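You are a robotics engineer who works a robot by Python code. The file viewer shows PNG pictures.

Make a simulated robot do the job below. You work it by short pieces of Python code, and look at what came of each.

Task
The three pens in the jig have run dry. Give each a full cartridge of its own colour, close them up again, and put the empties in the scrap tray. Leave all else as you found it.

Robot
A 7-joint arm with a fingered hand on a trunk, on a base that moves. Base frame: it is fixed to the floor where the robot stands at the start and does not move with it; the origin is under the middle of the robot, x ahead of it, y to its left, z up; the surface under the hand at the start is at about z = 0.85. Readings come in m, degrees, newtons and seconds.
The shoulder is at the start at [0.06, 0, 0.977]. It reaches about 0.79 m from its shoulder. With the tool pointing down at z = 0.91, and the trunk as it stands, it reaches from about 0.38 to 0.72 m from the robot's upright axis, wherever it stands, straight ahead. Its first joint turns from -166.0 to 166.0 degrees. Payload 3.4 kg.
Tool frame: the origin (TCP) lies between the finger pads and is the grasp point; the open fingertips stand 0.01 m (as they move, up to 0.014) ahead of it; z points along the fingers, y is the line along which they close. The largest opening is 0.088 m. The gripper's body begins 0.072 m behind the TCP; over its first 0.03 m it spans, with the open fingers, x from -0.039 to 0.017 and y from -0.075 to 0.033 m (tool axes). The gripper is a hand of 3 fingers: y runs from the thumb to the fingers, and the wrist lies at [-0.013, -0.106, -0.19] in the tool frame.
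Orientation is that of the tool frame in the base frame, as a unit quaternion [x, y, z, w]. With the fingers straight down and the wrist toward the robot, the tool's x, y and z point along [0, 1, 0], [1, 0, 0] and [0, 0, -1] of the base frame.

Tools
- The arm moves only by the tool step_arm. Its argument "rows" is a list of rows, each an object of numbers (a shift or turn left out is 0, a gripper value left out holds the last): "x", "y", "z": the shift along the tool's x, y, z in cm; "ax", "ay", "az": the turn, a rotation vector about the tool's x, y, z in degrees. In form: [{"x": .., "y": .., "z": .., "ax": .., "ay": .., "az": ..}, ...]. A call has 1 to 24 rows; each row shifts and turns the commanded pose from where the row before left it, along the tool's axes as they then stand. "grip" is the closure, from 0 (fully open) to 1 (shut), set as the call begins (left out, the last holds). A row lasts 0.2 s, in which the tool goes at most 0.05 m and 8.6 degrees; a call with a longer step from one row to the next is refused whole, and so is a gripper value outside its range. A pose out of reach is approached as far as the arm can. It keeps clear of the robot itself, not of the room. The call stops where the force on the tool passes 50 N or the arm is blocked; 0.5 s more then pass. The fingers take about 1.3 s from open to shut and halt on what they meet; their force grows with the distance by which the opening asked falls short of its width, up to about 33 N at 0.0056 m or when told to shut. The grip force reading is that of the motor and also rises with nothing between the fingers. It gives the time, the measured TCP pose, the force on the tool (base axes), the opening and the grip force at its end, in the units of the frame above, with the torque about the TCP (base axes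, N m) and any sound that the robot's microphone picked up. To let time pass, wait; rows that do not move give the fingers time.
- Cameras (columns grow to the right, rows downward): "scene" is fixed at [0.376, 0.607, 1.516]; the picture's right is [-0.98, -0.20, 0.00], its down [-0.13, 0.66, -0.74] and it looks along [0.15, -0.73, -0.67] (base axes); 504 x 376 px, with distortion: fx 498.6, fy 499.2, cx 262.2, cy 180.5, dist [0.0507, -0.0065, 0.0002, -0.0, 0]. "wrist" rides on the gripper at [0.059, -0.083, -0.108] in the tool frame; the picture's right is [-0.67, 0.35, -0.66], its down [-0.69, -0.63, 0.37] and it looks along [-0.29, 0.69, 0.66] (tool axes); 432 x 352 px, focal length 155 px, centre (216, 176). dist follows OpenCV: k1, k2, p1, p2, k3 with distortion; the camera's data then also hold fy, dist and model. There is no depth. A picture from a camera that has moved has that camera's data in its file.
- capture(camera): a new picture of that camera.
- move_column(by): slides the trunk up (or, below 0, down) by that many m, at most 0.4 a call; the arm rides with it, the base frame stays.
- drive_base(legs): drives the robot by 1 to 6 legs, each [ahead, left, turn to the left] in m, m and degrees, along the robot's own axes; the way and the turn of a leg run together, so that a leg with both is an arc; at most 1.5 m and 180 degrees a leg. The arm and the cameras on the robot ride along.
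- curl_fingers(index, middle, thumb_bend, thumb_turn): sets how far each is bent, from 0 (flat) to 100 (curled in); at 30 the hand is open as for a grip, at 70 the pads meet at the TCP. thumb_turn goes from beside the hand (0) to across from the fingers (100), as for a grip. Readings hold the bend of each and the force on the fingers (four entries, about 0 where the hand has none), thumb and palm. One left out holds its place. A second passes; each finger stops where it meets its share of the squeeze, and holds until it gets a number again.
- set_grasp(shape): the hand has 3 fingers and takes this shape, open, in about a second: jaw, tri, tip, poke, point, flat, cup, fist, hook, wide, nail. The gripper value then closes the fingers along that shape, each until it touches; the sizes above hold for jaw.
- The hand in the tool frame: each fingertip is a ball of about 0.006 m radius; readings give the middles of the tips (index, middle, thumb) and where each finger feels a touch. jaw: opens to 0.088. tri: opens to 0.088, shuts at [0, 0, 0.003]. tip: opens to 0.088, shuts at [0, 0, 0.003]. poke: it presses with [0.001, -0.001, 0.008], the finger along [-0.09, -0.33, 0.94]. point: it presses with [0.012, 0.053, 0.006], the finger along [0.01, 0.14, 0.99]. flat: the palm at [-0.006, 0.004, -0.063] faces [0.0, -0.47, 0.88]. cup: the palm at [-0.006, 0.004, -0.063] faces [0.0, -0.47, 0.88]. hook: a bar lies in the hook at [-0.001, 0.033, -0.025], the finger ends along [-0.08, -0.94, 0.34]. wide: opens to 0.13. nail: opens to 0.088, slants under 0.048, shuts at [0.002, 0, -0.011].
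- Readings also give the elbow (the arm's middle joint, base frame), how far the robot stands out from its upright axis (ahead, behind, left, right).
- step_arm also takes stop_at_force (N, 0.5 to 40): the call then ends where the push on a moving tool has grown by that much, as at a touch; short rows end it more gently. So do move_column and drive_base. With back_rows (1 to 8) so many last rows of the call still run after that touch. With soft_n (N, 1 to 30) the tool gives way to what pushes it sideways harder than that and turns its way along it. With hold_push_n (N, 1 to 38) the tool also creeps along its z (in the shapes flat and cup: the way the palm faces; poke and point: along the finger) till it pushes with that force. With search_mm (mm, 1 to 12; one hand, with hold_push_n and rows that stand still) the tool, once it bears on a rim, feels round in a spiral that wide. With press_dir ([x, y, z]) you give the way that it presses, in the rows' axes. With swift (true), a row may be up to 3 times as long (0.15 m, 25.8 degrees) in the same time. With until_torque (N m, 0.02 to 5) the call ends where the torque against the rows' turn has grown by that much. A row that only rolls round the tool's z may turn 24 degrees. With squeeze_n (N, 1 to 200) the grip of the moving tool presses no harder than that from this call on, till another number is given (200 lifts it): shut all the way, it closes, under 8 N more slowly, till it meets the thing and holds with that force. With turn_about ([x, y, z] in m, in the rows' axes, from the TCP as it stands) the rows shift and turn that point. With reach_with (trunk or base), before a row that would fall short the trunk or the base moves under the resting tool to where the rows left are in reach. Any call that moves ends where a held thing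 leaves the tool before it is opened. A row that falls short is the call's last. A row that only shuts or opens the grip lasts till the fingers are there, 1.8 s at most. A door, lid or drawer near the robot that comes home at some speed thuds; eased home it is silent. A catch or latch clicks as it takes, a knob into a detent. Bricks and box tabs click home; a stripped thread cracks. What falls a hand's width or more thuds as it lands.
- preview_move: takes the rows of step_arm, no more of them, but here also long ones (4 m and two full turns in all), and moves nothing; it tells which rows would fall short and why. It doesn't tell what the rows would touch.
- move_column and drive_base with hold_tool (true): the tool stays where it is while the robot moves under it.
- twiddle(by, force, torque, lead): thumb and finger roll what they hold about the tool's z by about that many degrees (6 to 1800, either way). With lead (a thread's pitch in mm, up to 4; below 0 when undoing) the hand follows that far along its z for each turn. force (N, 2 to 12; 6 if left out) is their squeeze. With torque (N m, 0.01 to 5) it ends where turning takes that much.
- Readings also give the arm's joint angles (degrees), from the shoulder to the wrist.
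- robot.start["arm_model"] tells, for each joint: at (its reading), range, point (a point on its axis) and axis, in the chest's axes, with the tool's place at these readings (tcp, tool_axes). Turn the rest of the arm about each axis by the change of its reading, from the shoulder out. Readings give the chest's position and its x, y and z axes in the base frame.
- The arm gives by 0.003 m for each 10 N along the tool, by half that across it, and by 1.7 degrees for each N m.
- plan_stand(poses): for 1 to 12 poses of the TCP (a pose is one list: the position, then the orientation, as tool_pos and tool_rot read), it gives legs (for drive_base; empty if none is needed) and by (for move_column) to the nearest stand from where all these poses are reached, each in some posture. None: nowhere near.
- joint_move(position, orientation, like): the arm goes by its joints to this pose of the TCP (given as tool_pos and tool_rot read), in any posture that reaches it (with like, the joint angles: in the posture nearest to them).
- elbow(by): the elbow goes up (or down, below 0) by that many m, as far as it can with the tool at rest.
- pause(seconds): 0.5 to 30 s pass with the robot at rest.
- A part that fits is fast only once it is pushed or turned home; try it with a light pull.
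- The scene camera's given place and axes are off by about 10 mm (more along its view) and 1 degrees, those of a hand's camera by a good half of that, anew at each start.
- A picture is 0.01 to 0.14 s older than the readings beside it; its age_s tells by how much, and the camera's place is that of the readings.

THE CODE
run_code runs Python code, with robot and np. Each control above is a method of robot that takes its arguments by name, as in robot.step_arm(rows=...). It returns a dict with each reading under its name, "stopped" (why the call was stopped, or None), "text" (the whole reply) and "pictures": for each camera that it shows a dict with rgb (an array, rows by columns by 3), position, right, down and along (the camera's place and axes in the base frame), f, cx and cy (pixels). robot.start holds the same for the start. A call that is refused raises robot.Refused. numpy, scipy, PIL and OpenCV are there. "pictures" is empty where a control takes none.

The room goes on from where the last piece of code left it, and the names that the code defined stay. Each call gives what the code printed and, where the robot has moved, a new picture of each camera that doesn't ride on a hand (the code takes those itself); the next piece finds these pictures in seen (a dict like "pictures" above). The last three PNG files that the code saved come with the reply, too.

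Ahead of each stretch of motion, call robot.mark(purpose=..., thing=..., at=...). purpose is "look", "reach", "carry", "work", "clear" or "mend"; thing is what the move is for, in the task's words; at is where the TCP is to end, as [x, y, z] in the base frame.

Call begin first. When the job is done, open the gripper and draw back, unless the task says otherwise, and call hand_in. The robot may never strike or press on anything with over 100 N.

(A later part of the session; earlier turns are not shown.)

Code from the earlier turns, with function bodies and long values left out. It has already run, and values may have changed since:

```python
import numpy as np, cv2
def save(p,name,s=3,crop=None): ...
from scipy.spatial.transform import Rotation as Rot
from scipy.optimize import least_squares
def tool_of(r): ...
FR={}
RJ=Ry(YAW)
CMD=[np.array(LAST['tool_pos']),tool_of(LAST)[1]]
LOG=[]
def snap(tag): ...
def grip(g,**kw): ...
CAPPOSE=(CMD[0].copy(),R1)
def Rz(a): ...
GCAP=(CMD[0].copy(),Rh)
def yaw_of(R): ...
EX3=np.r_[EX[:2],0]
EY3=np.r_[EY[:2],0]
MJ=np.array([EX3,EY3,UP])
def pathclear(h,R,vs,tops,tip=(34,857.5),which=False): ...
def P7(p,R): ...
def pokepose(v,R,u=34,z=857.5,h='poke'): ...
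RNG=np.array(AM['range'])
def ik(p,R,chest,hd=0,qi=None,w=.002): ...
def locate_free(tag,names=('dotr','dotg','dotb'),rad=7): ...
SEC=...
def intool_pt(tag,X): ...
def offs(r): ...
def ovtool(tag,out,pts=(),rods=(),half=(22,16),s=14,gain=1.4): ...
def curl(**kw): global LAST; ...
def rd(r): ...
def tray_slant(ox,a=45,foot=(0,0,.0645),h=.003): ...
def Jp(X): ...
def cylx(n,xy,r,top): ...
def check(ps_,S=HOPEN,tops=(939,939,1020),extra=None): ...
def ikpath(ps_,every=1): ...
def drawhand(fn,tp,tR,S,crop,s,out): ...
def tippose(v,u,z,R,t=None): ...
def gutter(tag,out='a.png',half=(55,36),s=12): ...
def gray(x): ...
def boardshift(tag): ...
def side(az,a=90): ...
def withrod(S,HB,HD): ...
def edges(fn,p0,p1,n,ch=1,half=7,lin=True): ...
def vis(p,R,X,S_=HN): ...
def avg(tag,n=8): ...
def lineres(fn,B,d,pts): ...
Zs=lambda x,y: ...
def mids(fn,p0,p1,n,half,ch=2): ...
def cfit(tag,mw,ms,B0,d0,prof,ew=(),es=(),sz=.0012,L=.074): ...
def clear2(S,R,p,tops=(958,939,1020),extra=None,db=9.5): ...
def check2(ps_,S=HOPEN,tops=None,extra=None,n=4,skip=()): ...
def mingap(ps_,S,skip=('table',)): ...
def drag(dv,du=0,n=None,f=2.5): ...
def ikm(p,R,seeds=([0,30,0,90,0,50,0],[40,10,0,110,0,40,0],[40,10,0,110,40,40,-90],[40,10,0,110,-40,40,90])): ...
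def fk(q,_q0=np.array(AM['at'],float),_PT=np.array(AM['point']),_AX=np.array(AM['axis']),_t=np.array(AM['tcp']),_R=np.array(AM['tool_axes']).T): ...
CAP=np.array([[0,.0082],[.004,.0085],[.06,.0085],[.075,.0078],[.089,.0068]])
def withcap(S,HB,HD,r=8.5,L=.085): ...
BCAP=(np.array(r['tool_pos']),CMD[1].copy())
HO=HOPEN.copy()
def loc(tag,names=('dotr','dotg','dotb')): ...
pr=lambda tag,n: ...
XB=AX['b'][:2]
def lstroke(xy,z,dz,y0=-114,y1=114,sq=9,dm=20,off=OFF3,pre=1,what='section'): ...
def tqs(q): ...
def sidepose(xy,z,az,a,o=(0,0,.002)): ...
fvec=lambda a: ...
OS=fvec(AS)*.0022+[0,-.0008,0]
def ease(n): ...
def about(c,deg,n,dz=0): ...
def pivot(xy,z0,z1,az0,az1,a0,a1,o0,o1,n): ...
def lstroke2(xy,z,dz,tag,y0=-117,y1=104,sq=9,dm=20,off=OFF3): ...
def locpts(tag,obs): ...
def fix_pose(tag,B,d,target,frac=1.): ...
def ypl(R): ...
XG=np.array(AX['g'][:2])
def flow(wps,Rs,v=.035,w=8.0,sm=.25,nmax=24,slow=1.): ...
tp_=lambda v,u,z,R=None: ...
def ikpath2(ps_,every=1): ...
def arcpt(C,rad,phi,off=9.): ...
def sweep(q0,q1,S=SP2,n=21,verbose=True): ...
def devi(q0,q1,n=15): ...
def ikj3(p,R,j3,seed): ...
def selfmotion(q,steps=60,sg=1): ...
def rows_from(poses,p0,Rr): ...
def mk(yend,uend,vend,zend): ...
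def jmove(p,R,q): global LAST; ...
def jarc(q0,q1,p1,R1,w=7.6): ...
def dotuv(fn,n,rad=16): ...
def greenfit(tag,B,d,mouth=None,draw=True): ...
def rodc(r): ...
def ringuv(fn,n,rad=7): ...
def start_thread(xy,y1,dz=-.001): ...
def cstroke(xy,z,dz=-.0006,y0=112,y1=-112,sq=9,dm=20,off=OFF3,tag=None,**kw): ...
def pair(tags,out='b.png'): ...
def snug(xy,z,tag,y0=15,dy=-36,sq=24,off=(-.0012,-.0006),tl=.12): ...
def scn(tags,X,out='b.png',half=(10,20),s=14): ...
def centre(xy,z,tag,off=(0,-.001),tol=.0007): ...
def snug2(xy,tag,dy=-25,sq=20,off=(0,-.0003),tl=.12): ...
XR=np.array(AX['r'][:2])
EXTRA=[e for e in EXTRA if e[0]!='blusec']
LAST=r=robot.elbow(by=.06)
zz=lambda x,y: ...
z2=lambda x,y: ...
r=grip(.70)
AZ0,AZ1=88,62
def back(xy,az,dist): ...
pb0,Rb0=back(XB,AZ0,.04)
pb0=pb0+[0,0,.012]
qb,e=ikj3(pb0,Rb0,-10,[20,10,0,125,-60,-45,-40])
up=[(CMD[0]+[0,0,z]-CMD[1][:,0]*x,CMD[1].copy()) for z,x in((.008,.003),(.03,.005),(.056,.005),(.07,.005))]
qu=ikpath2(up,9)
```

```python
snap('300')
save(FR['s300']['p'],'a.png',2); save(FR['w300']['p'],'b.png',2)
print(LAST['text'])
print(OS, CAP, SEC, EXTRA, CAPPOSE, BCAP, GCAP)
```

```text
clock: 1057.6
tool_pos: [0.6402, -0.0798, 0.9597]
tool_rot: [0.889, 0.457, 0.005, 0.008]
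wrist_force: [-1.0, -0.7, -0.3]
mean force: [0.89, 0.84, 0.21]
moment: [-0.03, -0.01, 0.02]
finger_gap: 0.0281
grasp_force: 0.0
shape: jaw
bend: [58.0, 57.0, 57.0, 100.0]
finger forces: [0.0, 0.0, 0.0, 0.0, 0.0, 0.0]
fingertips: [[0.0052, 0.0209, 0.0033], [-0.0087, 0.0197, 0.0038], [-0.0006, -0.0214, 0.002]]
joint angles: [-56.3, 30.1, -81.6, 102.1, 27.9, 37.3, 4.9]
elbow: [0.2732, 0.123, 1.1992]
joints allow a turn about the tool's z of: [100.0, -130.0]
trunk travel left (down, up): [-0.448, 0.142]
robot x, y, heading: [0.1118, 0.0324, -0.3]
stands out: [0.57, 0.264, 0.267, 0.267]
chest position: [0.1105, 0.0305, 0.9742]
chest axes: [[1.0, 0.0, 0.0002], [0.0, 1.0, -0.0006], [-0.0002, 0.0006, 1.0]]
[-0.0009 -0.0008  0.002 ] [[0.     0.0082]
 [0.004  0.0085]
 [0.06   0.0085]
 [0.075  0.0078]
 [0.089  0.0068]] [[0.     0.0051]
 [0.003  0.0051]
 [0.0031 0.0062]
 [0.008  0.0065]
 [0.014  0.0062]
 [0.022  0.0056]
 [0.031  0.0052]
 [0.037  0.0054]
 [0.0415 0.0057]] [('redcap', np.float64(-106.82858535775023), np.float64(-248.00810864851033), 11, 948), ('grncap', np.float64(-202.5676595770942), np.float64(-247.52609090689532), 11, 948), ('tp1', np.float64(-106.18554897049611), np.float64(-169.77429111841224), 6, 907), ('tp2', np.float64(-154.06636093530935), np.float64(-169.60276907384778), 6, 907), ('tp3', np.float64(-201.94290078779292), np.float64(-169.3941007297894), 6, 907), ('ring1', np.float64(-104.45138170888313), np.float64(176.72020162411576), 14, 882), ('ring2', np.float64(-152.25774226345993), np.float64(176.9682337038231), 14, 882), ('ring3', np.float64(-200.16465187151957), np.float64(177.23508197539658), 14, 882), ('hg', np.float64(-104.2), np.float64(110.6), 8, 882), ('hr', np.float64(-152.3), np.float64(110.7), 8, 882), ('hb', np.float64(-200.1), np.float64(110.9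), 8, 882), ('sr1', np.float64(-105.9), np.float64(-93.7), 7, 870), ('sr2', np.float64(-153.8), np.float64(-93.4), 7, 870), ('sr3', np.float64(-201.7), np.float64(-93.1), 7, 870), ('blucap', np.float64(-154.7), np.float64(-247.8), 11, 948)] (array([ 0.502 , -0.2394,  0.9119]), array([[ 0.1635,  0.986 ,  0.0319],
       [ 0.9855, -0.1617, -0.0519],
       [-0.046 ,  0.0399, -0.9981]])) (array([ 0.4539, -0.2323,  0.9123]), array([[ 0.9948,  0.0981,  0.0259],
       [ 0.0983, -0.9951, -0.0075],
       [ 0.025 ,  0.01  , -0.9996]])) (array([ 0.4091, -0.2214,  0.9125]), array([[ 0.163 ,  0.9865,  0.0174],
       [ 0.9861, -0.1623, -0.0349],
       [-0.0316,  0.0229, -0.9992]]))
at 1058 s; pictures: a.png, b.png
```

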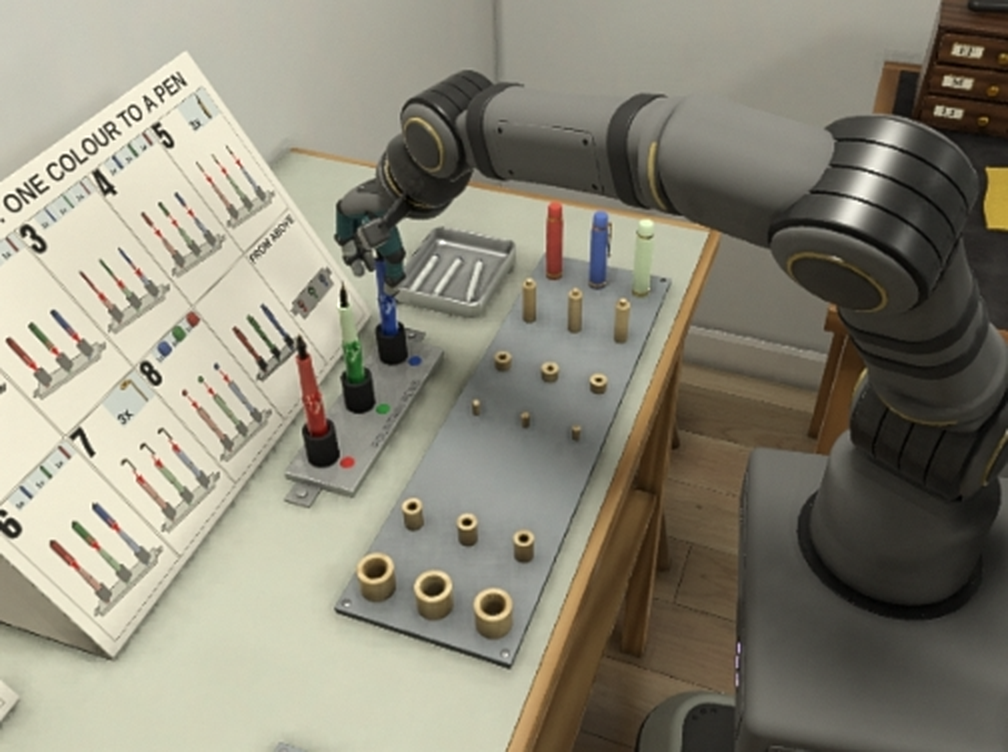

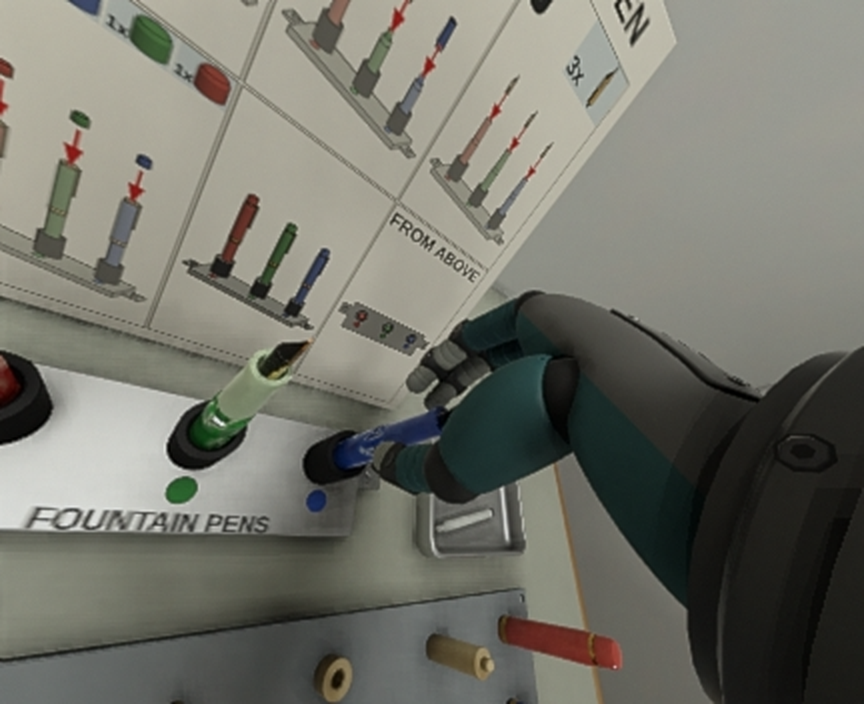

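```python
print(len(LOG))
for i,r in enumerate(LOG):
    if 'roll' in r['text'].lower() and 'finger' in r['text'].lower() and ('rolled' in r['text'].lower()): print(i,r['clock'],r['text'][:300])
def tilt(r): 
    tp,tR=tool_of(r); return np.degrees(np.arccos(-tR[2,2]))
for i,r in enumerate(LOG):
    tp,tR=tool_of(r)
    if tilt(r)>30 and tp[2]>.94: print(i,r['clock'],np.round(Jp(tp)),round(tilt(r)),round(yaw_of(tR)),r['finger_gap'],r['wrist_force'],r['moment'],np.round(r['joint angles']).astype(int),(r['stopped'] or '')[:40])
```

```text
454
59 127.6 clock: 127.6
tool_pos: [0.6469, -0.013, 0.9767]
tool_rot: [0.764, 0.645, 0.002, 0.002]
wrist_force: [0.6, 0.0, 0.3]
mean force: [-0.28, -0.03, -0.17]
moment: [0.01, 0.03, 0.04]
finger_gap: 0.0214
grasp_force: 0.2
shape: tip
bend: [63.0, 95.0, 61.0, 100.0]
finger forces: [0.0, 0.4, 0.0, 0.0, 0.0, 0.1
code395:6: RuntimeWarning: invalid value encountered in arccos
  tp,tR=tool_of(r); return np.degrees(np.arccos(-tR[2,2]))
240 533.6 [  -1.   61. 1005.] 93 -16 0.0021 [0.5, -0.2, -0.2] [0.02, -0.01, 0.02] [-23  51   6  68 -95 106  32] 
241 535.0 [ -1.  63. 993.] 73 -17 0.0003 [-0.1, -0.3, 0.1] [-0.03, 0.0, -0.01] [-19  52  12  53 -80 106  29] 
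242 536.2 [ -0.  61. 983.] 73 -17 0.0003 [-0.1, 0.4, 0.2] [0.0, 0.04, 0.0] [-18  53  12  54 -80 106  30] 
243 538.3 [ -2.  63. 951.] 73 -17 0.0003 [0.1, 0.1, -0.3] [0.01, 0.01, 0.02] [-18  55  12  56 -79 104  35] 
244 539.6 [ -2.  63. 951.] 73 -17 0.0239 [-0.8, 0.2, 0.2] [0.03, -0.01, -0.03] [-18  55  12  56 -79 104  35] 
290 633.4 [ -2. -67. 956.] 66 51 0.0291 [0.0, 0.3, -0.8] [-0.01, -0.01, -0.03] [-71 -10 -84 135 -18 -24 -72] 
291 635.1 [ -1. -67. 955.] 66 51 0.0038 [-1.1, 0.3, 0.6] [0.04, -0.01, 0.04] [-72 -10 -86 135 -18 -24 -72] 
292 637.2 [ -3. -70. 956.] 66 85 0.0027 [-2.5, -0.1, 0.3] [0.0, 0.08, -0.02] [ -79  -83  -81  115  -38   32 -120] 
324 726.3 [  13. -192.  944.] 45 0 0.0334 [-0.4, 0.1, -0.3] [0.03, -0.02, -0.02] [-117  -25 -122  106  -91   48   39] 
325 727.9 [  13. -192.  944.] 45 0 0.0 [0.1, 0.1, 0.3] [0.0, 0.0, 0.0] [-117  -25 -122  106  -91   48   39] 
341 771.4 [   5.    3. 1013.] 78 80 0.0018 [-0.1, -0.1, 0.0] [0.02, 0.02, -0.03] [ 10   6 -15 122 -78 -62 -31] 
342 772.8 [  6.   2. 992.] 83 75 0.0018 [-0.1, -0.3, -0.5] [-0.01, 0.01, -0.01] [ 12  12 -15 125 -69 -71 -42] 
343 773.7 [  6.   1. 992.] 80 78 0.0018 [-0.3, 0.8, -0.3] [0.05, 0.0, -0.05] [ 11  11 -15 124 -72 -68 -37] 
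344 774.7 [  5.   2. 983.] 80 77 0.0018 [-0.1, 0.3, -0.5] [0.01, -0.03, -0.02] [ 12  12 -15 124 -72 -68 -39] 
345 776.3 [  7.   2. 956.] 80 77 0.0018 [-0.6, 0.3, 0.3] [0.0, -0.04, 0.03] [ 12  16 -15 125 -69 -70 -44] 
346 777.5 [  7.   2. 956.] 80 77 0.0263 [-0.2, 0.4, 0.4] [0.03, -0.01, -0.02] [ 12  16 -15 125 -69 -70 -44] 
347 778.8 [   7.    1. 1007.] 80 78 0.0265 [-0.6, -0.7, -0.6] [0.0, 0.0, 0.02] [ 11   9 -15 123 -74 -66 -35] 
348 779.7 [   7.    1. 1007.] 80 77 0.0795 [-0.3, -0.3, -0.2] [0.03, -0.01, 0.01] [ 11   9 -15 123 -74 -67 -35]
at 1058 s; pictures: none, as the robot has not moved
```

```python
def tilt(r): 
    tp,tR=tool_of(r); return np.degrees(np.arccos(np.clip(-tR[2,2],-1,1)))
print(LOG[59]['text'][-900:])
for i,r in enumerate(LOG):
    tp,tR=tool_of(r)
    if (40<i<130 and tp[2]>.93) or i>440: print(i,r['clock'],np.round(Jp(tp)),round(tilt(r)),round(yaw_of(tR)),r['shape'],r['finger_gap'],r['wrist_force'],r['moment'][2],np.round(r['joint angles']).astype(int),(r['stopped'] or '')[:30],r.get('heard',''))
```

```text
0 tip 0.0171 [-1.0, -0.4, 1.0] 0.0 [-3 32 -7 66 -2 44  9]  
59 127.6 [  0.   1. 977.] 0 0 tip 0.0214 [0.6, 0.0, 0.3] 0.04 [-3 32 -7 67 -2 44  9]  
60 128.4 [  2.  -2. 974.] 0 0 tip 0.0155 [0.9, -0.5, 0.2] 0.0 [-3 32 -7 67 -2 44  9]  
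61 129.8 [  1.  -2. 973.] 0 0 tip 0.0053 [-2.0, 0.5, -0.6] -0.05 [-3 32 -7 67 -2 44  9]  
62 131.0 [ -1.   0. 974.] 0 12 tip 0.0045 [-1.3, 3.0, -0.3] 0.0 [ 5 33  1 66  5 44 -8]  
63 133.4 [  1.  -1. 974.] 0 24 tip 0.0048 [-2.3, 3.2, 0.3] -0.06 [ 11  35   8  62  10  48 -25]  
64 135.9 [ -2.   3. 973.] 0 36 tip 0.0034 [-8.6, 9.1, 0.3] 0.01 [ 16  39  14  57  14  54 -39]  
65 139.8 [  2.   7. 974.] 1 36 tip 0.0317 [0.1, -0.1, 0.3] -0.01 [ 15  40  14  56  14  54 -39]  
66 141.9 [  1.  -1. 988.] 0 0 tip 0.0314 [0.1, 0.0, -0.7] -0.01 [-2 32 -6 64 -2 47  9]  
67 144.3 [  1.  -1. 956.] 0 -15 jaw 0.0284 [-0.6, 0.3, -0.2] 0.01 [-11  35 -15  67 -10  46  30]  
68 145.1 [  1.  -5. 956.] 0 -15 jaw 0.0293 [0.1, -0.4, -0.7] -0.02 [-11  35 -15  67  -9  46  30]  
69 146.7 [ -1.  -5. 956.] 0 -15 fingers 0.0039 [-5.0, 0.8, 0.2] 0.01 [-11  35 -15  68 -10  46  30]  
70 148.3 [ -2.  -5. 957.] 0 -15 fingers 0.0038 [-1.2, 0.4, -0.4] -0.05 [-11  34 -15  68 -10  46  30]  
71 149.4 [ -0.  -5. 958.] 0 -3 fingers 0.0039 [-3.7, 1.7, -0.3] -0.03 [-4 33 -8 69 -4 42 14]  
72 150.4 [  1.  -7. 956.] 1 9 fingers 0.0038 [-2.3, -1.0, 0.4] -0.02 [ 4 33  0 68  2 42 -4]  
73 151.4 [  3.  -7. 956.] 0 21 fingers 0.0038 [-2.1, -4.6, 0.5] -0.04 [ 11  35   8  66   8  44 -21]  
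74 152.3 [  4.  -7. 958.] 1 33 fingers 0.0039 [-1.4, -2.7, -0.5] -0.06 [ 16  39  14  60  11  50 -36]  
75 154.0 [  3.  -4. 957.] 0 33 jaw 0.0382 [1.0, 0.0, 0.1] -0.01 [ 16  39  14  60  12  50 -36]  
80 166.0 [ -0.  64. 956.] 0 -22 jaw 0.0332 [0.1, 0.2, -0.4] -0.04 [-19  42 -16  56 -16  56  47]  
81 167.0 [ -1.  66. 955.] 1 -22 jaw 0.0332 [-0.4, 0.6, 0.3] -0.01 [-19  42 -16  56 -16  56  47]  
82 169.2 [  0.  67. 956.] 0 -10 fingers 0.0043 [-3.2, 1.1, 0.7] -0.08 [-15  39 -11  61 -13  49  34]  
83 170.1 [  1.  69. 955.] 0 2 fingers 0.0034 [-2.8, 2.7, -0.3] 0.01 [-9 37 -4 62 -9 45 18]  
84 171.0 [  1.  69. 954.] 0 14 fingers 0.0033 [-2.2, 2.2, 0.7] -0.02 [-1 37  4 63 -3 44  1]  
85 171.9 [  2.  69. 954.] 0 26 fingers 0.0033 [-3.7, 0.8, 0.7] -0.02 [  5  40  12  60   2  46 -16]  
86 174.2 [  3.  70. 956.] 0 26 jaw 0.0327 [0.2, -0.5, -0.5] -0.05 [  5  40  12  59   2  46 -16]  
87 177.2 [  2.  72. 956.] 0 -25 jaw 0.0319 [0.0, 0.2, 0.1] 0.03 [-20  45 -17  51 -16  59  50]  
88 179.1 [  4.  72. 956.] 0 -25 jaw 0.0077 [0.3, 0.5, 0.3] 0.01 [-20  45 -17  51 -16  59  50]  
89 180.4 [  4.  73. 958.] 0 -25 jaw 0.0045 [-0.6, 0.6, -2.1] -0.01 [-20  45 -17  51 -16  59  50] stopped in row 3: the force on 
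90 182.9 [ -2.  73. 957.] 0 48 jaw 0.0049 [-4.0, 3.0, -1.7] -0.05 [ 12  47  22  48   8  57 -42]  
91 183.7 [ -1.  72. 956.] 0 48 jaw 0.0106 [-1.1, 0.7, 0.6] -0.01 [ 12  47  22  48   8  57 -42]  
92 185.8 [  2.  68. 955.] 0 -40 jaw 0.0267 [1.2, 0.0, 0.3] -0.01 [-21  54 -22  37 -15  73  63]  
93 186.6 [  3.  71. 956.] 0 -40 jaw 0.0118 [-0.2, -0.6, -0.8] 0.0 [-21  54 -21  36 -15  74  62]  
94 187.6 [  2.  70. 957.] 0 -40 jaw 0.0063 [0.1, 2.2, -0.7] 0.02 [-21  54 -21  36 -15  74  62]  
95 190.0 [ -1.  73. 958.] 0 53 jaw 0.0031 [-3.6, 1.5, -4.1] -0.02 [ 12  51  23  41   9  63 -47]  
96 194.1 [  4.  72. 958.] 0 -40 jaw 0.0251 [1.0, -0.5, 0.0] -0.03 [-21  54 -22  36 -15  74  63]  
97 196.6 [  2.  73. 958.] 0 -40 jaw 0.0012 [2.9, 0.2, -0.2] 0.0 [-21  54 -22  35 -15  74  62]  
98 198.7 [ -3.  75. 958.] 0 54 jaw 0.0 [-2.8, 2.5, -4.3] -0.05 [ 11  51  22  42   9  63 -48]  
99 202.5 [  2.  72. 957.] 0 -40 jaw 0.0265 [0.4, 0.1, -0.1] -0.02 [-22  54 -22  37 -15  73  63]  
100 204.7 [  2.  71. 955.] 0 -40 jaw 0.0074 [-0.4, 1.0, 0.4] -0.02 [-22  54 -22  37 -14  73  62]  
101 206.9 [ -3.  72. 958.] 0 54 jaw 0.008 [-0.5, -1.7, -2.9] -0.02 [ 12  50  22  43  10  62 -48]  
102 210.2 [  2.  71. 956.] 0 -40 jaw 0.0231 [-0.2, 0.3, 0.2] -0.04 [-22  54 -23  37 -14  73  63]  
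103 211.8 [  2.  71. 956.] 0 -40 jaw 0.0058 [-0.2, 0.5, 0.3] 0.01 [-22  54 -23  37 -14  73  62]  
104 214.0 [ -3.  71. 958.] 0 54 jaw 0.0052 [-3.1, 0.1, -3.1] -0.08 [ 12  50  22  42  10  63 -48]  
105 217.8 [  1.  71. 958.] 0 -40 jaw 0.0227 [0.6, 0.4, 0.0] -0.01 [-22  54 -23  36 -14  73  62]  
106 219.5 [  1.  72. 958.] 0 -40 jaw 0.0045 [2.0, 0.9, 0.0] 0.02 [-22  54 -23  36 -14  73  62]  
107 221.8 [ -2.  73. 959.] 0 54 jaw 0.0033 [-0.4, 0.2, -2.9] -0.03 [ 11  50  22  42  10  63 -48]  
108 224.6 [  2.  71. 958.] 0 -42 jaw 0.0201 [1.4, -0.6, 0.0] -0.01 [-21  56 -23  32 -13  76  64]  
109 225.9 [  3.  72. 958.] 0 -42 jaw 0.0053 [0.8, 1.4, -0.6] 0.01 [-21  56 -23  32 -13  76  63]  
110 227.7 [ -3.  72. 960.] 1 55 jaw 0.0029 [-3.9, 1.0, -2.1] -0.04 [ 11  51  21  40  10  64 -49]  
111 231.7 [  3.  72. 960.] 0 -42 jaw 0.0193 [0.1, -0.1, -0.2] 0.03 [-21  57 -24  31 -13  77  64]  
112 232.9 [  3.  72. 958.] 0 -42 jaw 0.0029 [0.0, 2.2, -0.1] -0.01 [-21  57 -24  30 -13  77  64]  
113 234.8 [ -3.  73. 958.] 0 55 jaw 0.0008 [-5.6, 2.8, -2.9] 0.0 [ 11  51  21  41  11  64 -49]  
114 238.4 [  1.  70. 957.] 0 -43 jaw 0.0224 [-0.4, -0.7, 0.0] 0.02 [-22  56 -24  33 -13  76  64]  
115 239.9 [  1.  71. 957.] 0 -42 jaw 0.0088 [0.8, 0.1, -0.6] 0.0 [-22  56 -24  33 -13  76  64]  
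116 241.9 [ -2.  70. 960.] 0 55 jaw 0.0055 [-0.5, 0.6, -3.0] -0.01 [ 11  51  21  41  11  64 -49]  
117 245.0 [  4.  71. 958.] 0 -42 jaw 0.0253 [0.6, 0.2, 0.8] -0.01 [-21  57 -24  31 -13  76  63]  
118 246.7 [  4.  71. 958.] 0 -42 jaw 0.0049 [1.1, 0.8, 0.0] -0.02 [-21  57 -24  31 -13  76  63]  
119 248.5 [ -3.  73. 961.] 0 55 jaw 0.0049 [-4.8, 1.8, -3.2] -0.04 [ 10  51  20  40  11  65 -49]  
120 252.3 [  2.  70. 958.] 0 -42 jaw 0.0206 [-0.6, 0.3, -0.2] 0.01 [-21  56 -24  32 -13  76  63]  
121 254.2 [  2.  71. 958.] 0 -42 jaw 0.0039 [-1.0, 2.0, 0.5] 0.01 [-21  56 -24  32 -13  76  63]  
122 256.0 [ -1.  72. 958.] 0 55 jaw 0.0021 [-3.5, 1.0, -4.7] -0.01 [ 10  51  20  40  11  65 -49]  
123 260.1 [  4.  70. 960.] 1 -42 jaw 0.0212 [0.1, -0.4, 0.2] 0.04 [-21  57 -24  31 -13  77  63]  
124 261.6 [  4.  71. 958.] 1 -42 jaw 0.0041 [4.2, 1.0, -0.4] -0.02 [-21  57 -24  31 -13  76  63]  
125 263.4 [ -2.  73. 960.] 1 55 jaw 0.0019 [-1.6, 1.3, -2.7] -0.04 [ 10  52  20  39  11  65 -49]  
126 264.8 [ -2.  74. 960.] 1 55 jaw 0.0031 [-3.7, 1.3, -2.0] -0.04 [ 10  52  20  38  11  66 -49] stopped in row 4: the force on 
127 268.5 [  0.  69. 960.] 0 -42 jaw 0.0224 [0.2, 0.5, 0.2] -0.01 [-22  55 -25  35 -13  75  64]  
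128 269.9 [ -0.  69. 959.] 0 -42 jaw 0.0068 [-0.8, 0.2, 0.4] 0.02 [-22  55 -25  35 -13  75  64]  
129 271.8 [  1.  69. 962.] 0 55 jaw 0.0052 [-0.3, 0.5, -4.7] -0.03 [ 11  52  20  39  12  65 -49]  
441 1024.3 [ -1. -69. 960.] 0 104 jaw 0.0249 [-0.4, -0.9, 0.1] 0.02 [  12   52  -32   41   56  112 -120]  
442 1025.7 [ -1. -69. 960.] 0 104 jaw 0.0065 [-0.5, -0.1, 0.2] 0.0 [  12   52  -32   41   56  112 -120]  
443 1029.1 [ -1. -71. 961.] 0 -117 jaw 0.0041 [-0.9, -1.9, -0.5] 0.01 [-27  69 -90  50  35 107  91]  
444 1033.0 [ -1. -69. 959.] 0 104 jaw 0.0242 [-0.2, 0.6, -0.4] 0.0 [  12   52  -31   41   56  112 -120]  
445 1034.5 [ -1. -69. 959.] 0 104 jaw 0.0044 [-0.6, -1.1, 1.2] -0.01 [  12   52  -31   41   56  112 -120]  
446 1037.8 [ -0. -71. 960.] 0 -117 jaw 0.0038 [-0.4, -1.8, -0.2] 0.01 [-27  69 -90  51  35 107  91]  
447 1041.9 [ -1. -69. 959.] 0 104 jaw 0.0226 [-0.3, 0.2, 0.6] -0.01 [  12   52  -31   41   56  112 -120]  
448 1043.3 [ -2. -69. 959.] 0 104 jaw 0.0042 [-1.7, -0.1, 0.3] -0.01 [  12   52  -31   41   56  112 -120]  
449 1046.5 [  1. -72. 958.] 0 -117 jaw 0.0037 [0.5, -3.1, 0.7] 0.05 [-27  68 -88  51  33 106  92]  
450 1050.6 [ -1. -69. 959.] 0 104 jaw 0.0242 [-0.4, 1.1, 0.4] 0.02 [  12   52  -30   41   55  112 -120]  
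451 1052.0 [ -2. -69. 958.] 0 103 jaw 0.0058 [-1.7, 2.2, 0.0] -0.03 [  12   52  -30   41   55  112 -120]  
452 1054.9 [  3. -67. 960.] 0 -26 jaw 0.0 [5.5, 6.2, 0.3] 0.04 [-56  30 -81 102  28  38   5]  
453 1057.6 [  4. -66. 960.] 1 -26 jaw 0.0281 [-1.0, -0.7, -0.3] 0.02 [-56  30 -82 102  28  37   5]
at 1058 s; pictures: none, as the robot has not moved
```

```python
for i,r in enumerate(LOG):
    tp,tR=tool_of(r)
    if (129<i<240 and tp[2]>.93 and (tilt(r)>8)) or 286<i<298: print(i,r['clock'],np.round(Jp(tp)),round(tilt(r)),round(yaw_of(tR)),r['shape'],r['finger_gap'],r['wrist_force'],r['moment'][2],np.round(r['joint angles']).astype(int),(r['stopped'] or '')[:30],r.get('heard',''))
print(LOG[59]['text'][-700:])
print(LOG[452]['text'])
```

```text
217 469.3 [ 44.   5. 987.] 10 -70 fingers 0.0258 [0.2, -0.6, 0.1] 0.0 [  3  49  24  38 -52 102  82]  
287 625.6 [  2. -77. 956.] 0 -10 fingers 0.0 [1.3, -5.2, 0.3] 0.0 [ 10   8  -5 103  -4  32   7]  
288 626.8 [  8. -75. 955.] 1 10 fingers 0.007 [9.8, -1.5, -0.4] -0.07 [ 20  12   1  98  19  37 -33] stopped in row 4: the held thi 
289 628.2 [ -2. -73. 957.] 0 10 jaw 0.0291 [0.4, -0.3, 0.2] 0.03 [ 21   9   1 101  21  36 -33]  
290 633.4 [ -2. -67. 956.] 66 51 jaw 0.0291 [0.0, 0.3, -0.8] -0.03 [-71 -10 -84 135 -18 -24 -72]  
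291 635.1 [ -1. -67. 955.] 66 51 jaw 0.0038 [-1.1, 0.3, 0.6] 0.04 [-72 -10 -86 135 -18 -24 -72]  
292 637.2 [ -3. -70. 956.] 66 85 jaw 0.0027 [-2.5, -0.1, 0.3] -0.02 [ -79  -83  -81  115  -38   32 -120]  
293 643.3 [  1. -69. 957.] 0 0 jaw 0.0254 [0.3, 0.3, -0.3] 0.0 [-116  -13 -126  102  -14   33    4]  
294 645.4 [ -0. -70. 958.] 0 -117 jaw 0.0244 [-0.5, -0.7, 0.4] -0.02 [-158  -50 -135   50  -60  116  131]  
295 646.8 [ -0. -70. 957.] 0 -117 jaw 0.0046 [0.1, 0.4, 0.7] 0.0 [-158  -50 -135   50  -60  116  131]  
296 650.0 [ -0. -71. 957.] 1 104 jaw 0.003 [-3.0, -3.6, -0.3] -0.01 [-132  -70  -91   42  -37  107  -89]  
297 654.9 [  0. -70. 956.] 0 -117 jaw 0.0232 [-0.1, 0.0, -0.2] 0.03 [-158  -50 -136   50  -59  115  131]  
 0.645, 0.002, 0.002]
wrist_force: [0.6, 0.0, 0.3]
mean force: [-0.28, -0.03, -0.17]
moment: [0.01, 0.03, 0.04]
finger_gap: 0.0214
grasp_force: 0.2
shape: tip
bend: [63.0, 95.0, 61.0, 100.0]
finger forces: [0.0, 0.4, 0.0, 0.0, 0.0, 0.1]
fingertips: [[0.0014, 0.0143, 0.0036], [-0.0079, -0.0029, -0.0419], [-0.0014, -0.0161, 0.0023]]
joint angles: [-3.2, 32.3, -6.7, 66.6, -2.1, 44.5, 9.4]
elbow: [0.2292, 0.0054, 1.1782]
trunk travel left (down, up): [-0.45, 0.14]
robot x, y, heading: [0.003, 0.0019, -0.1]
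stands out: [0.686, 0.245, 0.239, 0.237]
chest position: [0.0004, 0.0005, 0.9775]
chest axes: [[1.0, -0.0001, 0.0], [0.0001, 1.0, -0.0005], [0.0, 0.0005, 1.0]]
fingers rolled: -90.0
strokes: 5
clock: 1054.9
tool_pos: [0.6383, -0.0807, 0.9595]
tool_rot: [0.889, 0.458, 0.002, 0.003]
wrist_force: [5.5, 6.2, 0.3]
moment: [-0.03, -0.07, 0.04]
finger_gap: 0.0
grasp_force: 10.3
shape: jaw
bend: [72.0, 67.0, 67.0, 100.0]
finger forces: [8.0, 6.8, 0.1, 0.1, 8.7, 0.0]
fingertips: [[0.0051, -0.0037, 0.0011], [-0.0105, 0.0072, 0.0042], [0.0016, -0.0093, 0.0021]]
touch: [[0.0015, -0.0045, -0.0002], [-0.0089, 0.0042, 0.0047], [0.0011, -0.0051, 0.0019]]
joint angles: [-55.7, 29.7, -81.2, 101.7, 27.7, 38.2, 4.6]
elbow: [0.275, 0.1227, 1.1978]
joints allow a turn about the tool's z of: [100.0, -130.0]
trunk travel left (down, up): [-0.448, 0.142]
robot x, y, heading: [0.1118, 0.0324, -0.3]
stands out: [0.564, 0.264, 0.267, 0.267]
chest position: [0.1113, 0.0317, 0.9743]
chest axes: [[1.0, 0.0001, -0.0006], [-0.0001, 1.0, -0.0014], [0.0006, 0.0014, 1.0]]
at 1058 s; pictures: none, as the robot has not moved
```

```python
ch=np.array(LAST['chest position'])
print(CMD[0], up if 'up' in globals() else None)
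q0=np.array(LAST['joint angles'])
pu=CMD[0]+[0,0,.07]
qu=ikpath2([(CMD[0]+[0,0,.07*s],CMD[1]) for s in (.3,.6,1)],every=3)
def iknear(p,R,q0,w=.02):
    q0=np.clip(np.array(q0,float),RNG[:,0]+.1,RNG[:,1]-.1)
    def f(x):
        a,b,_=fk(x); return np.r_[(a-(p-ch))*1000,Rot.from_matrix(b@R.T).as_rotvec(degrees=True)*2,(x-q0)*w]
    s=least_squares(f,q0,bounds=(RNG[:,0],RNG[:,1])); return s.x,np.linalg.norm(s.fun[:6])
for az in (88,):
  for dist,dz in((.04,0),(.05,.03),(.05,.05),(.06,.04),(.04,.06),(.03,.07)):
    p,R=back(XB,az,dist); p=p+[0,0,dz]
    q1,e=iknear(p,R,(20,9,-10,122,-80,-56,-23))
    F=[fk(qu*(1-s)+q1*s) for s in np.linspace(0,1,41)]
    ps=[(f[0]+ch,f[1]) for f in F]
    RR=Rot.from_matrix([f[1] for f in F])
    print(az,dist,dz,np.round(q1).astype(int),round(e,1),'turn',round(np.degrees((RR[:-1].inv()*RR[1:]).magnitude()).sum()),np.round(devi(qu,q1),3),end=' ')
    check2(ps,HO,n=3)
```

```text
[ 0.6402 -0.0798  0.9597] [(array([ 0.6385, -0.0822,  0.9677]), array([[ 0.5819,  0.8131,  0.0162],
       [ 0.8132, -0.5819, -0.0097],
       [ 0.0016,  0.0188, -0.9998]])), (array([ 0.6373, -0.0839,  0.9897]), array([[ 0.5819,  0.8131,  0.0162],
       [ 0.8132, -0.5819, -0.0097],
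       [ 0.0016,  0.0188, -0.9998]])), (array([ 0.6373, -0.0839,  1.0157]), array([[ 0.5819,  0.8131,  0.0162],
       [ 0.8132, -0.5819, -0.0097],
       [ 0.0016,  0.0188, -0.9998]])), (array([ 0.6373, -0.0839,  1.0297]), array([[ 0.5819,  0.8131,  0.0162],
       [ 0.8132, -0.5819, -0.0097],
       [ 0.0016,  0.0188, -0.9998]]))]
0 [-57  30 -84  99  27  41   6] 0.0
2 [-58  28 -87  92  24  49   7] 0.0
88 0.04 0 [ 23   2 -13 131 -87 -59 -25] 0.0 turn 136 [0.182 0.386 0.   ] [(-4.6, 'pen2', [-9, 30, -6], 37), (23.1, 'tp3', [62, -95, -122], 40), (24.6, 'tp2', [62, -95, -122], 37)]
88 0.05 0.03 [ 24  -4 -13 131 -92 -59 -18] 0.0 turn 135 [ 0.183  0.388 -0.003] [(3.6, 'pen2', [5, 30, -6], 36), (48.7, 'pen1', [-9, 30, -6], 39), (50.6, 'tp3', [62, -95, -122], 40)]
88 0.05 0.05 [ 24  -6 -13 129 -95 -58 -13] 0.0 turn 135 [ 0.181  0.391 -0.013] [(12.5, 'pen2', [5, 21, 2], 37), (52.4, 'pen1', [5, 30, -6], 39), (69.0, 'blucap', [62, -95, -122], 33)]
88 0.06 0.04 [ 24  -7 -13 132 -94 -59 -16] 0.0 turn 135 [ 0.185  0.396 -0.009] [(12.2, 'pen2', [5, 30, -6], 36), (53.7, 'pen1', [0, -22, 2], 0), (60.2, 'tp3', [62, -95, -122], 40)]
88 0.04 0.06 [ 24  -5 -12 126 -95 -58 -11] 0.0 turn 135 [ 0.178  0.387 -0.017] [(17.9, 'pen2', [5, 21, 2], 38), (49.2, 'pen1', [5, 30, -6], 39), (70.5, 'board', [5, 30, -6], 24)]
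88 0.03 0.07 [ 23  -4 -12 123 -96 -58  -8] 0.0 turn 135 [ 0.174  0.383 -0.022] [(20.7, 'pen2', [0, -22, 2], 1), (47.1, 'pen1', [5, 30, -6], 40), (68.5, 'board', [5, 30, -6], 24)]
at 1058 s; pictures: none, as the robot has not moved
```

```python
def side2(az,a): # hand heading az (90 = toward the board), thumb on the left (+v), camera above
    return Rz(az)@Rot.from_rotvec(-np.radians(a)*EX3).as_matrix()@Rz(180)@RJ
def sp2(xy,z,az,a,o=OS):
    R=side2(az,a); return np.r_[xy,z]-R@np.array(o),R
print(np.round(MJ@side2(90,66),2))
for nm,xy,skip in(('B',XB,'pen2'),('G',XG,'pen1'),('R',XR,'pen0')):
  for a in (66,):
    for az in (125,115,105,95,85,75,65):
        p,R=sp2(xy,.956,az,a)
        out=[]
        for j3 in(-80,-40,0):
            best=None
            for seed in ((-50,30,j3,110,20,-20,70),(-30,10,j3,120,80,-50,20),(-50,30,j3,110,-20,20,110)):
                q,e=ikj3(p,R,j3,seed)
                if e<1 and (best is None or abs(q[6])<abs(best[6])): best=q
            out.append(None if best is None else np.round(best).astype(int).tolist())
        print(nm,a,az,out,end=' '); check2([(p,R)],HO,n=2,skip=(skip,))
```

```text
[[ 0.41 -0.    0.91]
 [-0.   -1.   -0.  ]
 [ 0.91 -0.   -0.41]]
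B 66 125 [[-58, 9, -80, 137, -20, -32, 98], [-19, 2, -40, 137, -14, -30, 86], [20, 2, 0, 137, -12, -30, 84]] [(39.4, 'pen1', [0, -29, -5], 0), (47.0, 'sock2', [-9, 19, 2], 0)]
B 66 115 [[-66, 5, -80, 138, 16, -30, 69], [-27, 1, -40, 138, 20, -31, 62], [13, 1, 0, 138, 21, -31, 61]] [(34.4, 'pen1', [0, -31, -7], 0), (47.0, 'sock2', [-9, 19, 2], 0)]
B 66 105 [[-73, 11, -80, 136, 44, -31, 56], [-34, 3, -40, 136, 48, -36, 45], [5, 2, 0, 136, 48, -38, 44]] [(29.8, 'pen1', [0, -31, -7], 0), (47.0, 'sock2', [-9, 19, 2], 0)]
B 66 95 [[-76, 24, -80, 132, 71, -27, 46], [-40, 7, -40, 132, 69, -43, 36], [-1, 5, 0, 133, 68, -46, 34]] [(26.1, 'pen1', [0, -31, -7], 0), (47.0, 'sock2', [-9, 19, 2], 0)]
B 66 85 [[-77, 38, -80, 127, 106, -25, 26], [-44, 13, -40, 127, 86, -49, 30], [-6, 10, 0, 127, 82, -56, 29]] [(23.7, 'pen1', [0, -31, -7], 0), (47.0, 'sock2', [-9, 19, 2], 0)]
B 66 75 [[-75, 49, -80, 119, 140, -30, 4], [-46, 20, -40, 119, 101, -55, 25], [-10, 15, 0, 119, 93, -65, 26]] [(20.8, 'pen1', [0, -31, -20], 0), (47.0, 'sock2', [-9, 19, 2], 0)]
B 66 65 [[-72, 58, -80, 110, 159, -41, -8], [-46, 27, -40, 110, 114, -62, 20], [-11, 21, 0, 110, 101, -74, 24]] [(16.4, 'pen1', [0, -32, -26], 0), (46.7, 'pen0', [-6, -89, -113], 0)]
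G 66 125 [[-73, 5, -80, 138, 10, -30, 73], [-34, 1, -40, 138, 15, -30, 66], [6, 1, 0, 138, 15, -31, 64]] [(8.9, 'pen2', [-9, 36, -24], 0), (39.3, 'pen0', [0, -29, -5], 0)]
G 66 115 [[-80, 10, -80, 137, 40, -30, 57], [-42, 2, -40, 137, 44, -35, 48], [-2, 2, 0, 137, 44, -36, 46]] [(11.4, 'pen2', [-9, 36, -24], 0), (34.3, 'pen0', [0, -31, -7], 0)]
G 66 105 [[-84, 22, -80, 133, 66, -28, 48], [-48, 6, -40, 133, 65, -42, 37], [-9, 5, 0, 133, 65, -45, 35]] [(15.5, 'pen2', [7, 36, -24], 0), (29.7, 'pen0', [0, -31, -7], 0)]
G 66 95 [[-85, 36, -80, 128, 100, -25, 30], [-52, 12, -40, 128, 83, -48, 31], [-14, 9, 0, 128, 80, -54, 30]] [(20.5, 'pen2', [7, 36, -24], 0), (26.1, 'pen0', [0, -31, -7], 0)]
G 66 85 [[-84, 48, -80, 120, 135, -29, 6], [-54, 19, -40, 120, 99, -54, 25], [-17, 15, 0, 120, 91, -64, 26]] [(23.7, 'pen0', [0, -31, -7], 0), (25.1, 'pen2', [6, 32, -10], 0)]
G 66 75 [[-81, 57, -80, 112, 157, -39, -7], [-55, 26, -40, 112, 112, -61, 21], [-20, 21, 0, 112, 100, -73, 25]] [(20.8, 'pen0', [0, -31, -20], 0), (28.4, 'pen2', [5, 30, -6], 0)]
G 66 65 [[-76, 61, -78, 102, 164, -52, -9], [-53, 33, -40, 102, 124, -68, 17], [-21, 27, 0, 102, 108, -82, 23]] [(16.4, 'pen0', [0, -32, -26], 0), (32.5, 'pen2', [5, 30, -6], 0)]
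R 66 125 [[-85, 17, -80, 135, 28, -26, 73], [-48, 5, -40, 135, 38, -33, 52], [-9, 4, 0, 135, 40, -35, 48]] [(8.8, 'pen1', [-9, 36, -24], 0), (47.0, 'sock0', [-9, 19, 2], 0)]
R 66 115 [[-89, 27, -80, 132, 59, -23, 57], [-54, 8, -40, 132, 62, -39, 39], [-15, 6, 0, 132, 62, -43, 36]] [(11.1, 'pen1', [-9, 36, -24], 0), (47.0, 'sock0', [-9, 19, 2], 0)]
R 66 105 [[-91, 38, -80, 126, 98, -21, 32], [-59, 13, -40, 126, 81, -45, 31], [-21, 10, 0, 126, 77, -52, 30]] [(15.2, 'pen1', [7, 36, -24], 0), (47.0, 'sock0', [-9, 19, 2], 0)]
R 66 95 [[-90, 49, -80, 119, 136, -26, 5], [-61, 19, -40, 119, 97, -52, 25], [-24, 15, 0, 119, 89, -62, 26]] [(20.2, 'pen1', [7, 36, -24], 0), (47.0, 'sock0', [-9, 19, 2], 0)]
R 66 85 [[-88, 58, -80, 111, 158, -36, -8], [-62, 26, -40, 111, 111, -59, 20], [-27, 21, 0, 111, 99, -71, 24]] [(24.9, 'pen1', [6, 32, -10], 0), (47.0, 'sock0', [-9, 19, 2], 0)]
R 66 75 [[-83, 61, -78, 101, 164, -50, -9], [-60, 34, -40, 101, 123, -66, 16], [-28, 28, 0, 101, 106, -80, 22]] [(28.1, 'pen1', [5, 30, -6], 0), (47.0, 'sock0', [-9, 19, 2], 0)]
R 66 65 [[-77, 69, -80, 90, -4, 63, 166], [-58, 41, -40, 90, 133, -75, 12], [-28, 35, 0, 90, 112, -89, 21]] [(32.2, 'pen1', [5, 30, -6], 0), (47.0, 'sock0', [-9, 19, 2], 0)]
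at 1058 s; pictures: none, as the robot has not moved
```

```python
print(RNG.T)
loc('300'); e0=intool_pt('300',np.r_[XB,.956])
def az2(R): 
    y=R[:,1]; return (np.degrees(np.arctan2(y@EY3,y@EX3))+360)%360-180+0 
def tiltR(R): return np.degrees(np.arccos(np.clip(-R[2,2],-1,1)))
print(az2(side2(120,60)),az2(CMD[1]))
def pivplan(xy,q0,q1,a0,a1,o0,o1,z0,z1,az0,az1,n=21):
    out=[]; q=q0.copy(); az=az0
    for s in np.linspace(0,1,n):
        ql=q0*(1-s)+q1*s; o=np.array(o0)*(1-s)+np.array(o1)*s; z=z0+(z1-z0)*s; a=a0+(a1-a0)*s
        def f(x):
            p,R=sp2(xy,z,x[7],a,o); A_,B_,_=fk(x[:7]); return np.r_[(A_-(p-ch))*1000,Rot.from_matrix(B_@R.T).as_rotvec(degrees=True)*2,(x[:7]-ql)*.02,(x[7]-(az0+(az1-az0)*s))*.02]
        r_=least_squares(f,np.r_[q,az]); q,az=r_.x[:7],r_.x[7]; out.append((s,az,a,q.copy(),sp2(xy,z,az,a,o)))
    return out
for a1,az1 in((60,120),(66,118)):
    p,R=sp2(XB,.956,az1,a1); q1,e=ikj3(p,R,-75,(-60,8,-75,137,0,-30,80))
    pl=pivplan(XB,q0,q1,0,a1,(e0[0],e0[1],.0037),OS,.956,.956,az2(CMD[1]),az1)
    for x in pl[::2]: print(round(x[0],2),round(x[1]),round(x[2]),np.round(x[3]).astype(int))
    check2([x[4] for x in pl],HO,n=4)
```

```text
[[-164.  -84. -147.    2. -164. -115. -172.]
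 [ 164.  118.  147.  147.  164.  115.  172.]]
['dotg', 'dotb'] 300 d [-1.   1.9 -0.5  0.2  0.1 -0.1] cost 2.1 [ 0.6392 -0.0779  0.9592]
in tool [-6.4 -1.   3.2]
120.0 153.77618109489003
0.0 154 0 [-56  30 -81 101  28  39   5]
0.1 150 6 [-56  26 -80 103  27  36  10]
0.2 146 12 [-56  22 -79 106  26  33  15]
0.3 143 18 [-57  17 -80 109  24  28  20]
0.4 140 24 [-59  12 -80 113  23  23  24]
0.5 138 30 [-60   7 -80 117  20  17  28]
0.6 136 36 [-59   1 -78 120  18  10  31]
0.7 133 42 [-58  -3 -76 124  16   3  36]
0.8 129 48 [-57  -5 -74 128  15  -5  41]
0.9 125 54 [-58  -6 -74 132  16 -13  47]
1.0 120 60 [-60  -3 -75 135  17 -22  55]
[(5.9, 'pen2', [-9, 19, 2], 0), (36.5, 'pen1', [0, -31, -7], 20), (47.4, 'sock2', [-9, 19, 2], 20), (65.2, 'board', [5, 30, -6], 0)]
0.0 154 0 [-56  30 -81 101  28  39   5]
0.1 149 7 [-56  26 -80 104  26  36  11]
0.2 145 13 [-57  21 -80 107  24  32  18]
0.3 140 20 [-59  16 -80 110  22  26  25]
0.4 138 26 [-61  10 -81 114  19  20  30]
0.5 136 33 [-61   3 -79 119  14  13  35]
0.6 134 40 [-58  -2 -76 123  10   6  40]
0.7 131 46 [-56  -4 -74 127   8  -2  47]
0.8 127 53 [-56  -5 -73 131   6 -11  54]
0.9 123 59 [-58  -3 -75 135   6 -20  62]
1.0 118 66 [-59   3 -75 138   8 -30  73]
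[(5.9, 'pen2', [-9, 19, 2], 0), (35.9, 'pen1', [0, -31, -7], 20), (47.0, 'sock2', [-9, 19, 2], 20), (65.2, 'board', [5, 30, -6], 0)]
at 1058 s; pictures: none, as the robot has not moved
```

```python
def back2(xy,az,dist,dz=0,a=66):
    p,R=sp2(xy,.956,az,a); f=R[:,2].copy(); f[2]=0; return p-dist*f/np.linalg.norm(f)+[0,0,dz],R
for rise in (.055,.065):
  qu,_=iknear(CMD[0]+[-.003,-.004,rise],CMD[1],q0)
  for az in (112,):
   for j3 in (-40,-10):
    for dist,dz in((.03,.02),(.03,.04),(.02,.05),(.0,.06)):
      p,R=back2(XB,az,dist,dz); q1,e=ikj3(p,R,j3,(-20,2,j3,137,20,-30,60))
      F=[fk(qu*(1-s)+q1*s) for s in np.linspace(0,1,41)]; ps=[(f[0]+ch,f[1]) for f in F]; RR=Rot.from_matrix([f[1] for f in F])
      print(rise,az,dist,dz,np.round(q1).astype(int),round(e,1),'turn',round(np.degrees((RR[:-1].inv()*RR[1:]).magnitude()).sum()),np.round(devi(qu,q1),3),end=' ')
      check2(ps,HO,n=2)
```

```text
0.055 112 0.03 0.02 [-28 -11 -40 143  34 -31  43] 0.0 turn 77 [ 0.054  0.129 -0.032] [(-7.5, 'pen2', [0, -29, -5], 12), (41.0, 'sock2', [0, -22, 2], 22)]
0.055 112 0.03 0.04 [-29 -15 -40 141  42 -30  33] 0.0 turn 77 [ 0.055  0.121 -0.038] [(-6.5, 'pen2', [0, -24, 0], 8), (38.1, 'pen1', [0, -31, -7], 26)]
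0.055 112 0.02 0.05 [-30 -14 -40 139  46 -28  29] 0.0 turn 78 [ 0.051  0.114 -0.039] [(-5.5, 'pen2', [0, -28, -33], 15), (30.4, 'pen1', [0, -31, -7], 27)]
0.055 112 0.0 0.06 [-32 -11 -40 134  50 -27  28] 0.0 turn 78 [ 0.051  0.11  -0.038] [(-1.1, 'pen2', [0, -22, 2], 5), (21.2, 'pen1', [0, -31, -7], 29)]
0.055 112 0.03 0.02 [  3  -8 -10 143  30 -29  52] 0.0 turn 79 [ 0.069  0.169 -0.057] [(-6.9, 'pen2', [0, -27, -2], 17), (18.0, 'sock2', [0, -22, 2], 20)]
0.055 112 0.03 0.04 [  3 -12 -10 141  35 -25  45] 0.0 turn 79 [ 0.077  0.164 -0.065] [(-7.0, 'pen2', [0, -27, -2], 13), (29.9, 'sock2', [0, -22, 2], 18)]
0.055 112 0.02 0.05 [  2 -11 -10 139  40 -24  41] 0.0 turn 79 [ 0.076  0.158 -0.068] [(-7.0, 'pen2', [0, -27, -2], 10), (34.9, 'pen1', [0, -31, -7], 29)]
0.055 112 0.0 0.06 [  0  -8 -10 134  46 -23  35] 0.0 turn 79 [ 0.071  0.152 -0.066] [(-13.0, 'pen2', [0, -25, -52], 15), (24.2, 'pen1', [0, -31, -7], 31)]
0.065 112 0.03 0.02 [-28 -11 -40 143  34 -31  43] 0.0 turn 77 [ 0.053  0.135 -0.028] [(-8.0, 'pen2', [0, -31, -7], 13), (45.2, 'sock2', [0, -22, 2], 23)]
0.065 112 0.03 0.04 [-29 -15 -40 141  42 -30  33] 0.0 turn 77 [ 0.057  0.125 -0.032] [(-7.0, 'pen2', [0, -27, -2], 9), (38.4, 'pen1', [0, -31, -7], 27)]
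0.065 112 0.02 0.05 [-30 -14 -40 139  46 -28  29] 0.0 turn 78 [ 0.055  0.117 -0.034] [(-5.4, 'pen2', [0, -22, 2], 7), (30.9, 'pen1', [0, -31, -7], 27)]
0.065 112 0.0 0.06 [-32 -11 -40 134  50 -27  28] 0.0 turn 78 [ 0.053  0.11  -0.035] [(-0.7, 'pen2', [0, -22, 2], 6), (21.8, 'pen1', [0, -31, -7], 29)]
0.065 112 0.03 0.02 [  3  -8 -10 143  30 -29  52] 0.0 turn 79 [ 0.067  0.172 -0.052] [(-7.2, 'pen2', [0, -29, -5], 17), (22.8, 'sock2', [0, -22, 2], 21)]
0.065 112 0.03 0.04 [  3 -12 -10 141  35 -25  45] 0.0 turn 79 [ 0.073  0.166 -0.06 ] [(-7.5, 'pen2', [0, -29, -5], 14), (35.2, 'sock2', [-9, 19, 2], 21)]
0.065 112 0.02 0.05 [  2 -11 -10 139  40 -24  41] 0.0 turn 79 [ 0.074  0.159 -0.062] [(-7.5, 'pen2', [0, -29, -5], 11), (35.2, 'pen1', [0, -31, -7], 29)]
0.065 112 0.0 0.06 [  0  -8 -10 134  46 -23  35] 0.0 turn 79 [ 0.071  0.152 -0.063] [(-12.0, 'pen2', [0, -26, -47], 17), (24.6, 'pen1', [0, -31, -7], 31)]
at 1058 s; pictures: none, as the robot has not moved
```

```python
ch0=np.array(LAST['chest position'])
for dzc in (.06,.10,.13):
    ch=ch0+[0,0,dzc]
    qs,e=iknear(CMD[0],CMD[1],q0); 
    for a1,az1 in((62,116),):
        p,R=sp2(XB,.956,az1,a1); q1,e=ikj3(p,R,-70,(-60,18,-70,137,0,-30,80))
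        pl=pivplan(XB,qs,q1,0,a1,(e0[0],e0[1],.0037),OS,.956,.956,az2(CMD[1]),az1)
        print('trunk',dzc)
        for x in pl[::4]: print(round(x[0],2),round(x[1]),round(x[2]),np.round(x[3]).astype(int))
        q=q1
        for az in (106,96):
            q,e=iknear(*sp2(XB,.956,az,a1),q); print('   swing',az,np.round(q).astype(int))
        for xy in (XG,XR):
          for az in (105,85):
            q,e=iknear(*sp2(xy,.956,az,a1),q); print('   next',az,np.round(q).astype(int))
ch=ch0
```

```text
trunk 0.06
0.0 154 0 [-51  32 -73 107  32  29   2]
0.2 140 12 [-50  26 -70 112  27  23  21]
0.4 129 25 [-52  21 -70 118  20  13  42]
0.6 121 37 [-55  18 -71 126  11  -1  62]
0.8 117 50 [-56  20 -71 133   3 -16  83]
1.0 116 62 [-54  29 -70 138  -2 -35 103]
   swing 106 [-65  40 -75 136  15 -25 104]
   swing 96 [-73  55 -80 133  27 -10 110]
   next 105 [-81  54 -79 133  27 -11 109]
   next 85 [-84  79 -85 120  28  23 132]
   next 105 [-90  67 -82 126  23   3 125]
   next 85 [-87  81 -85 111  22  35 142]
trunk 0.1
0.0 154 0 [-45  34 -65 110  36  23   0]
0.2 138 12 [-45  30 -63 114  30  18  24]
0.4 124 25 [-47  28 -63 120  21   8  50]
0.6 116 37 [-51  28 -65 127  10  -4  76]
0.8 114 50 [-55  35 -68 133  -2 -21 103]
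1.0 116 62 [-55  52 -70 137  -6 -42 127]
   swing 106 [-64  57 -72 136   6 -28 129]
   swing 96 [-70  65 -74 132  15 -13 132]
   next 105 [-78  65 -74 132  15 -14 132]
   next 85 [-82  79 -78 119  18  19 146]
   next 105 [-87  72 -76 125  14   0 142]
   next 85 [-86  81 -78 110  15  32 153]
trunk 0.13
0.0 154 0 [-40  35 -58 111  39  18  -2]
0.2 136 12 [-41  33 -58 115  32  13  26]
0.4 121 25 [-44  33 -59 120  22   5  55]
0.6 113 37 [-49  36 -62 127   9  -7  85]
0.8 113 50 [-54  47 -66 133  -6 -25 117]
1.0 116 62 [-58  71 -70 136  -5 -46 145]
   swing 106 [-65  72 -70 135   2 -30 146]
   swing 96 [-70  74 -71 131   7 -14 149]
   next 105 [-78  74 -71 131   7 -15 148]
   next 85 [-80  80 -73 118  11  17 157]
   next 105 [-86  77 -72 124   7  -1 154]
   next 85 [-84  82 -73 109   9  30 161]
at 1058 s; pictures: none, as the robot has not moved
```

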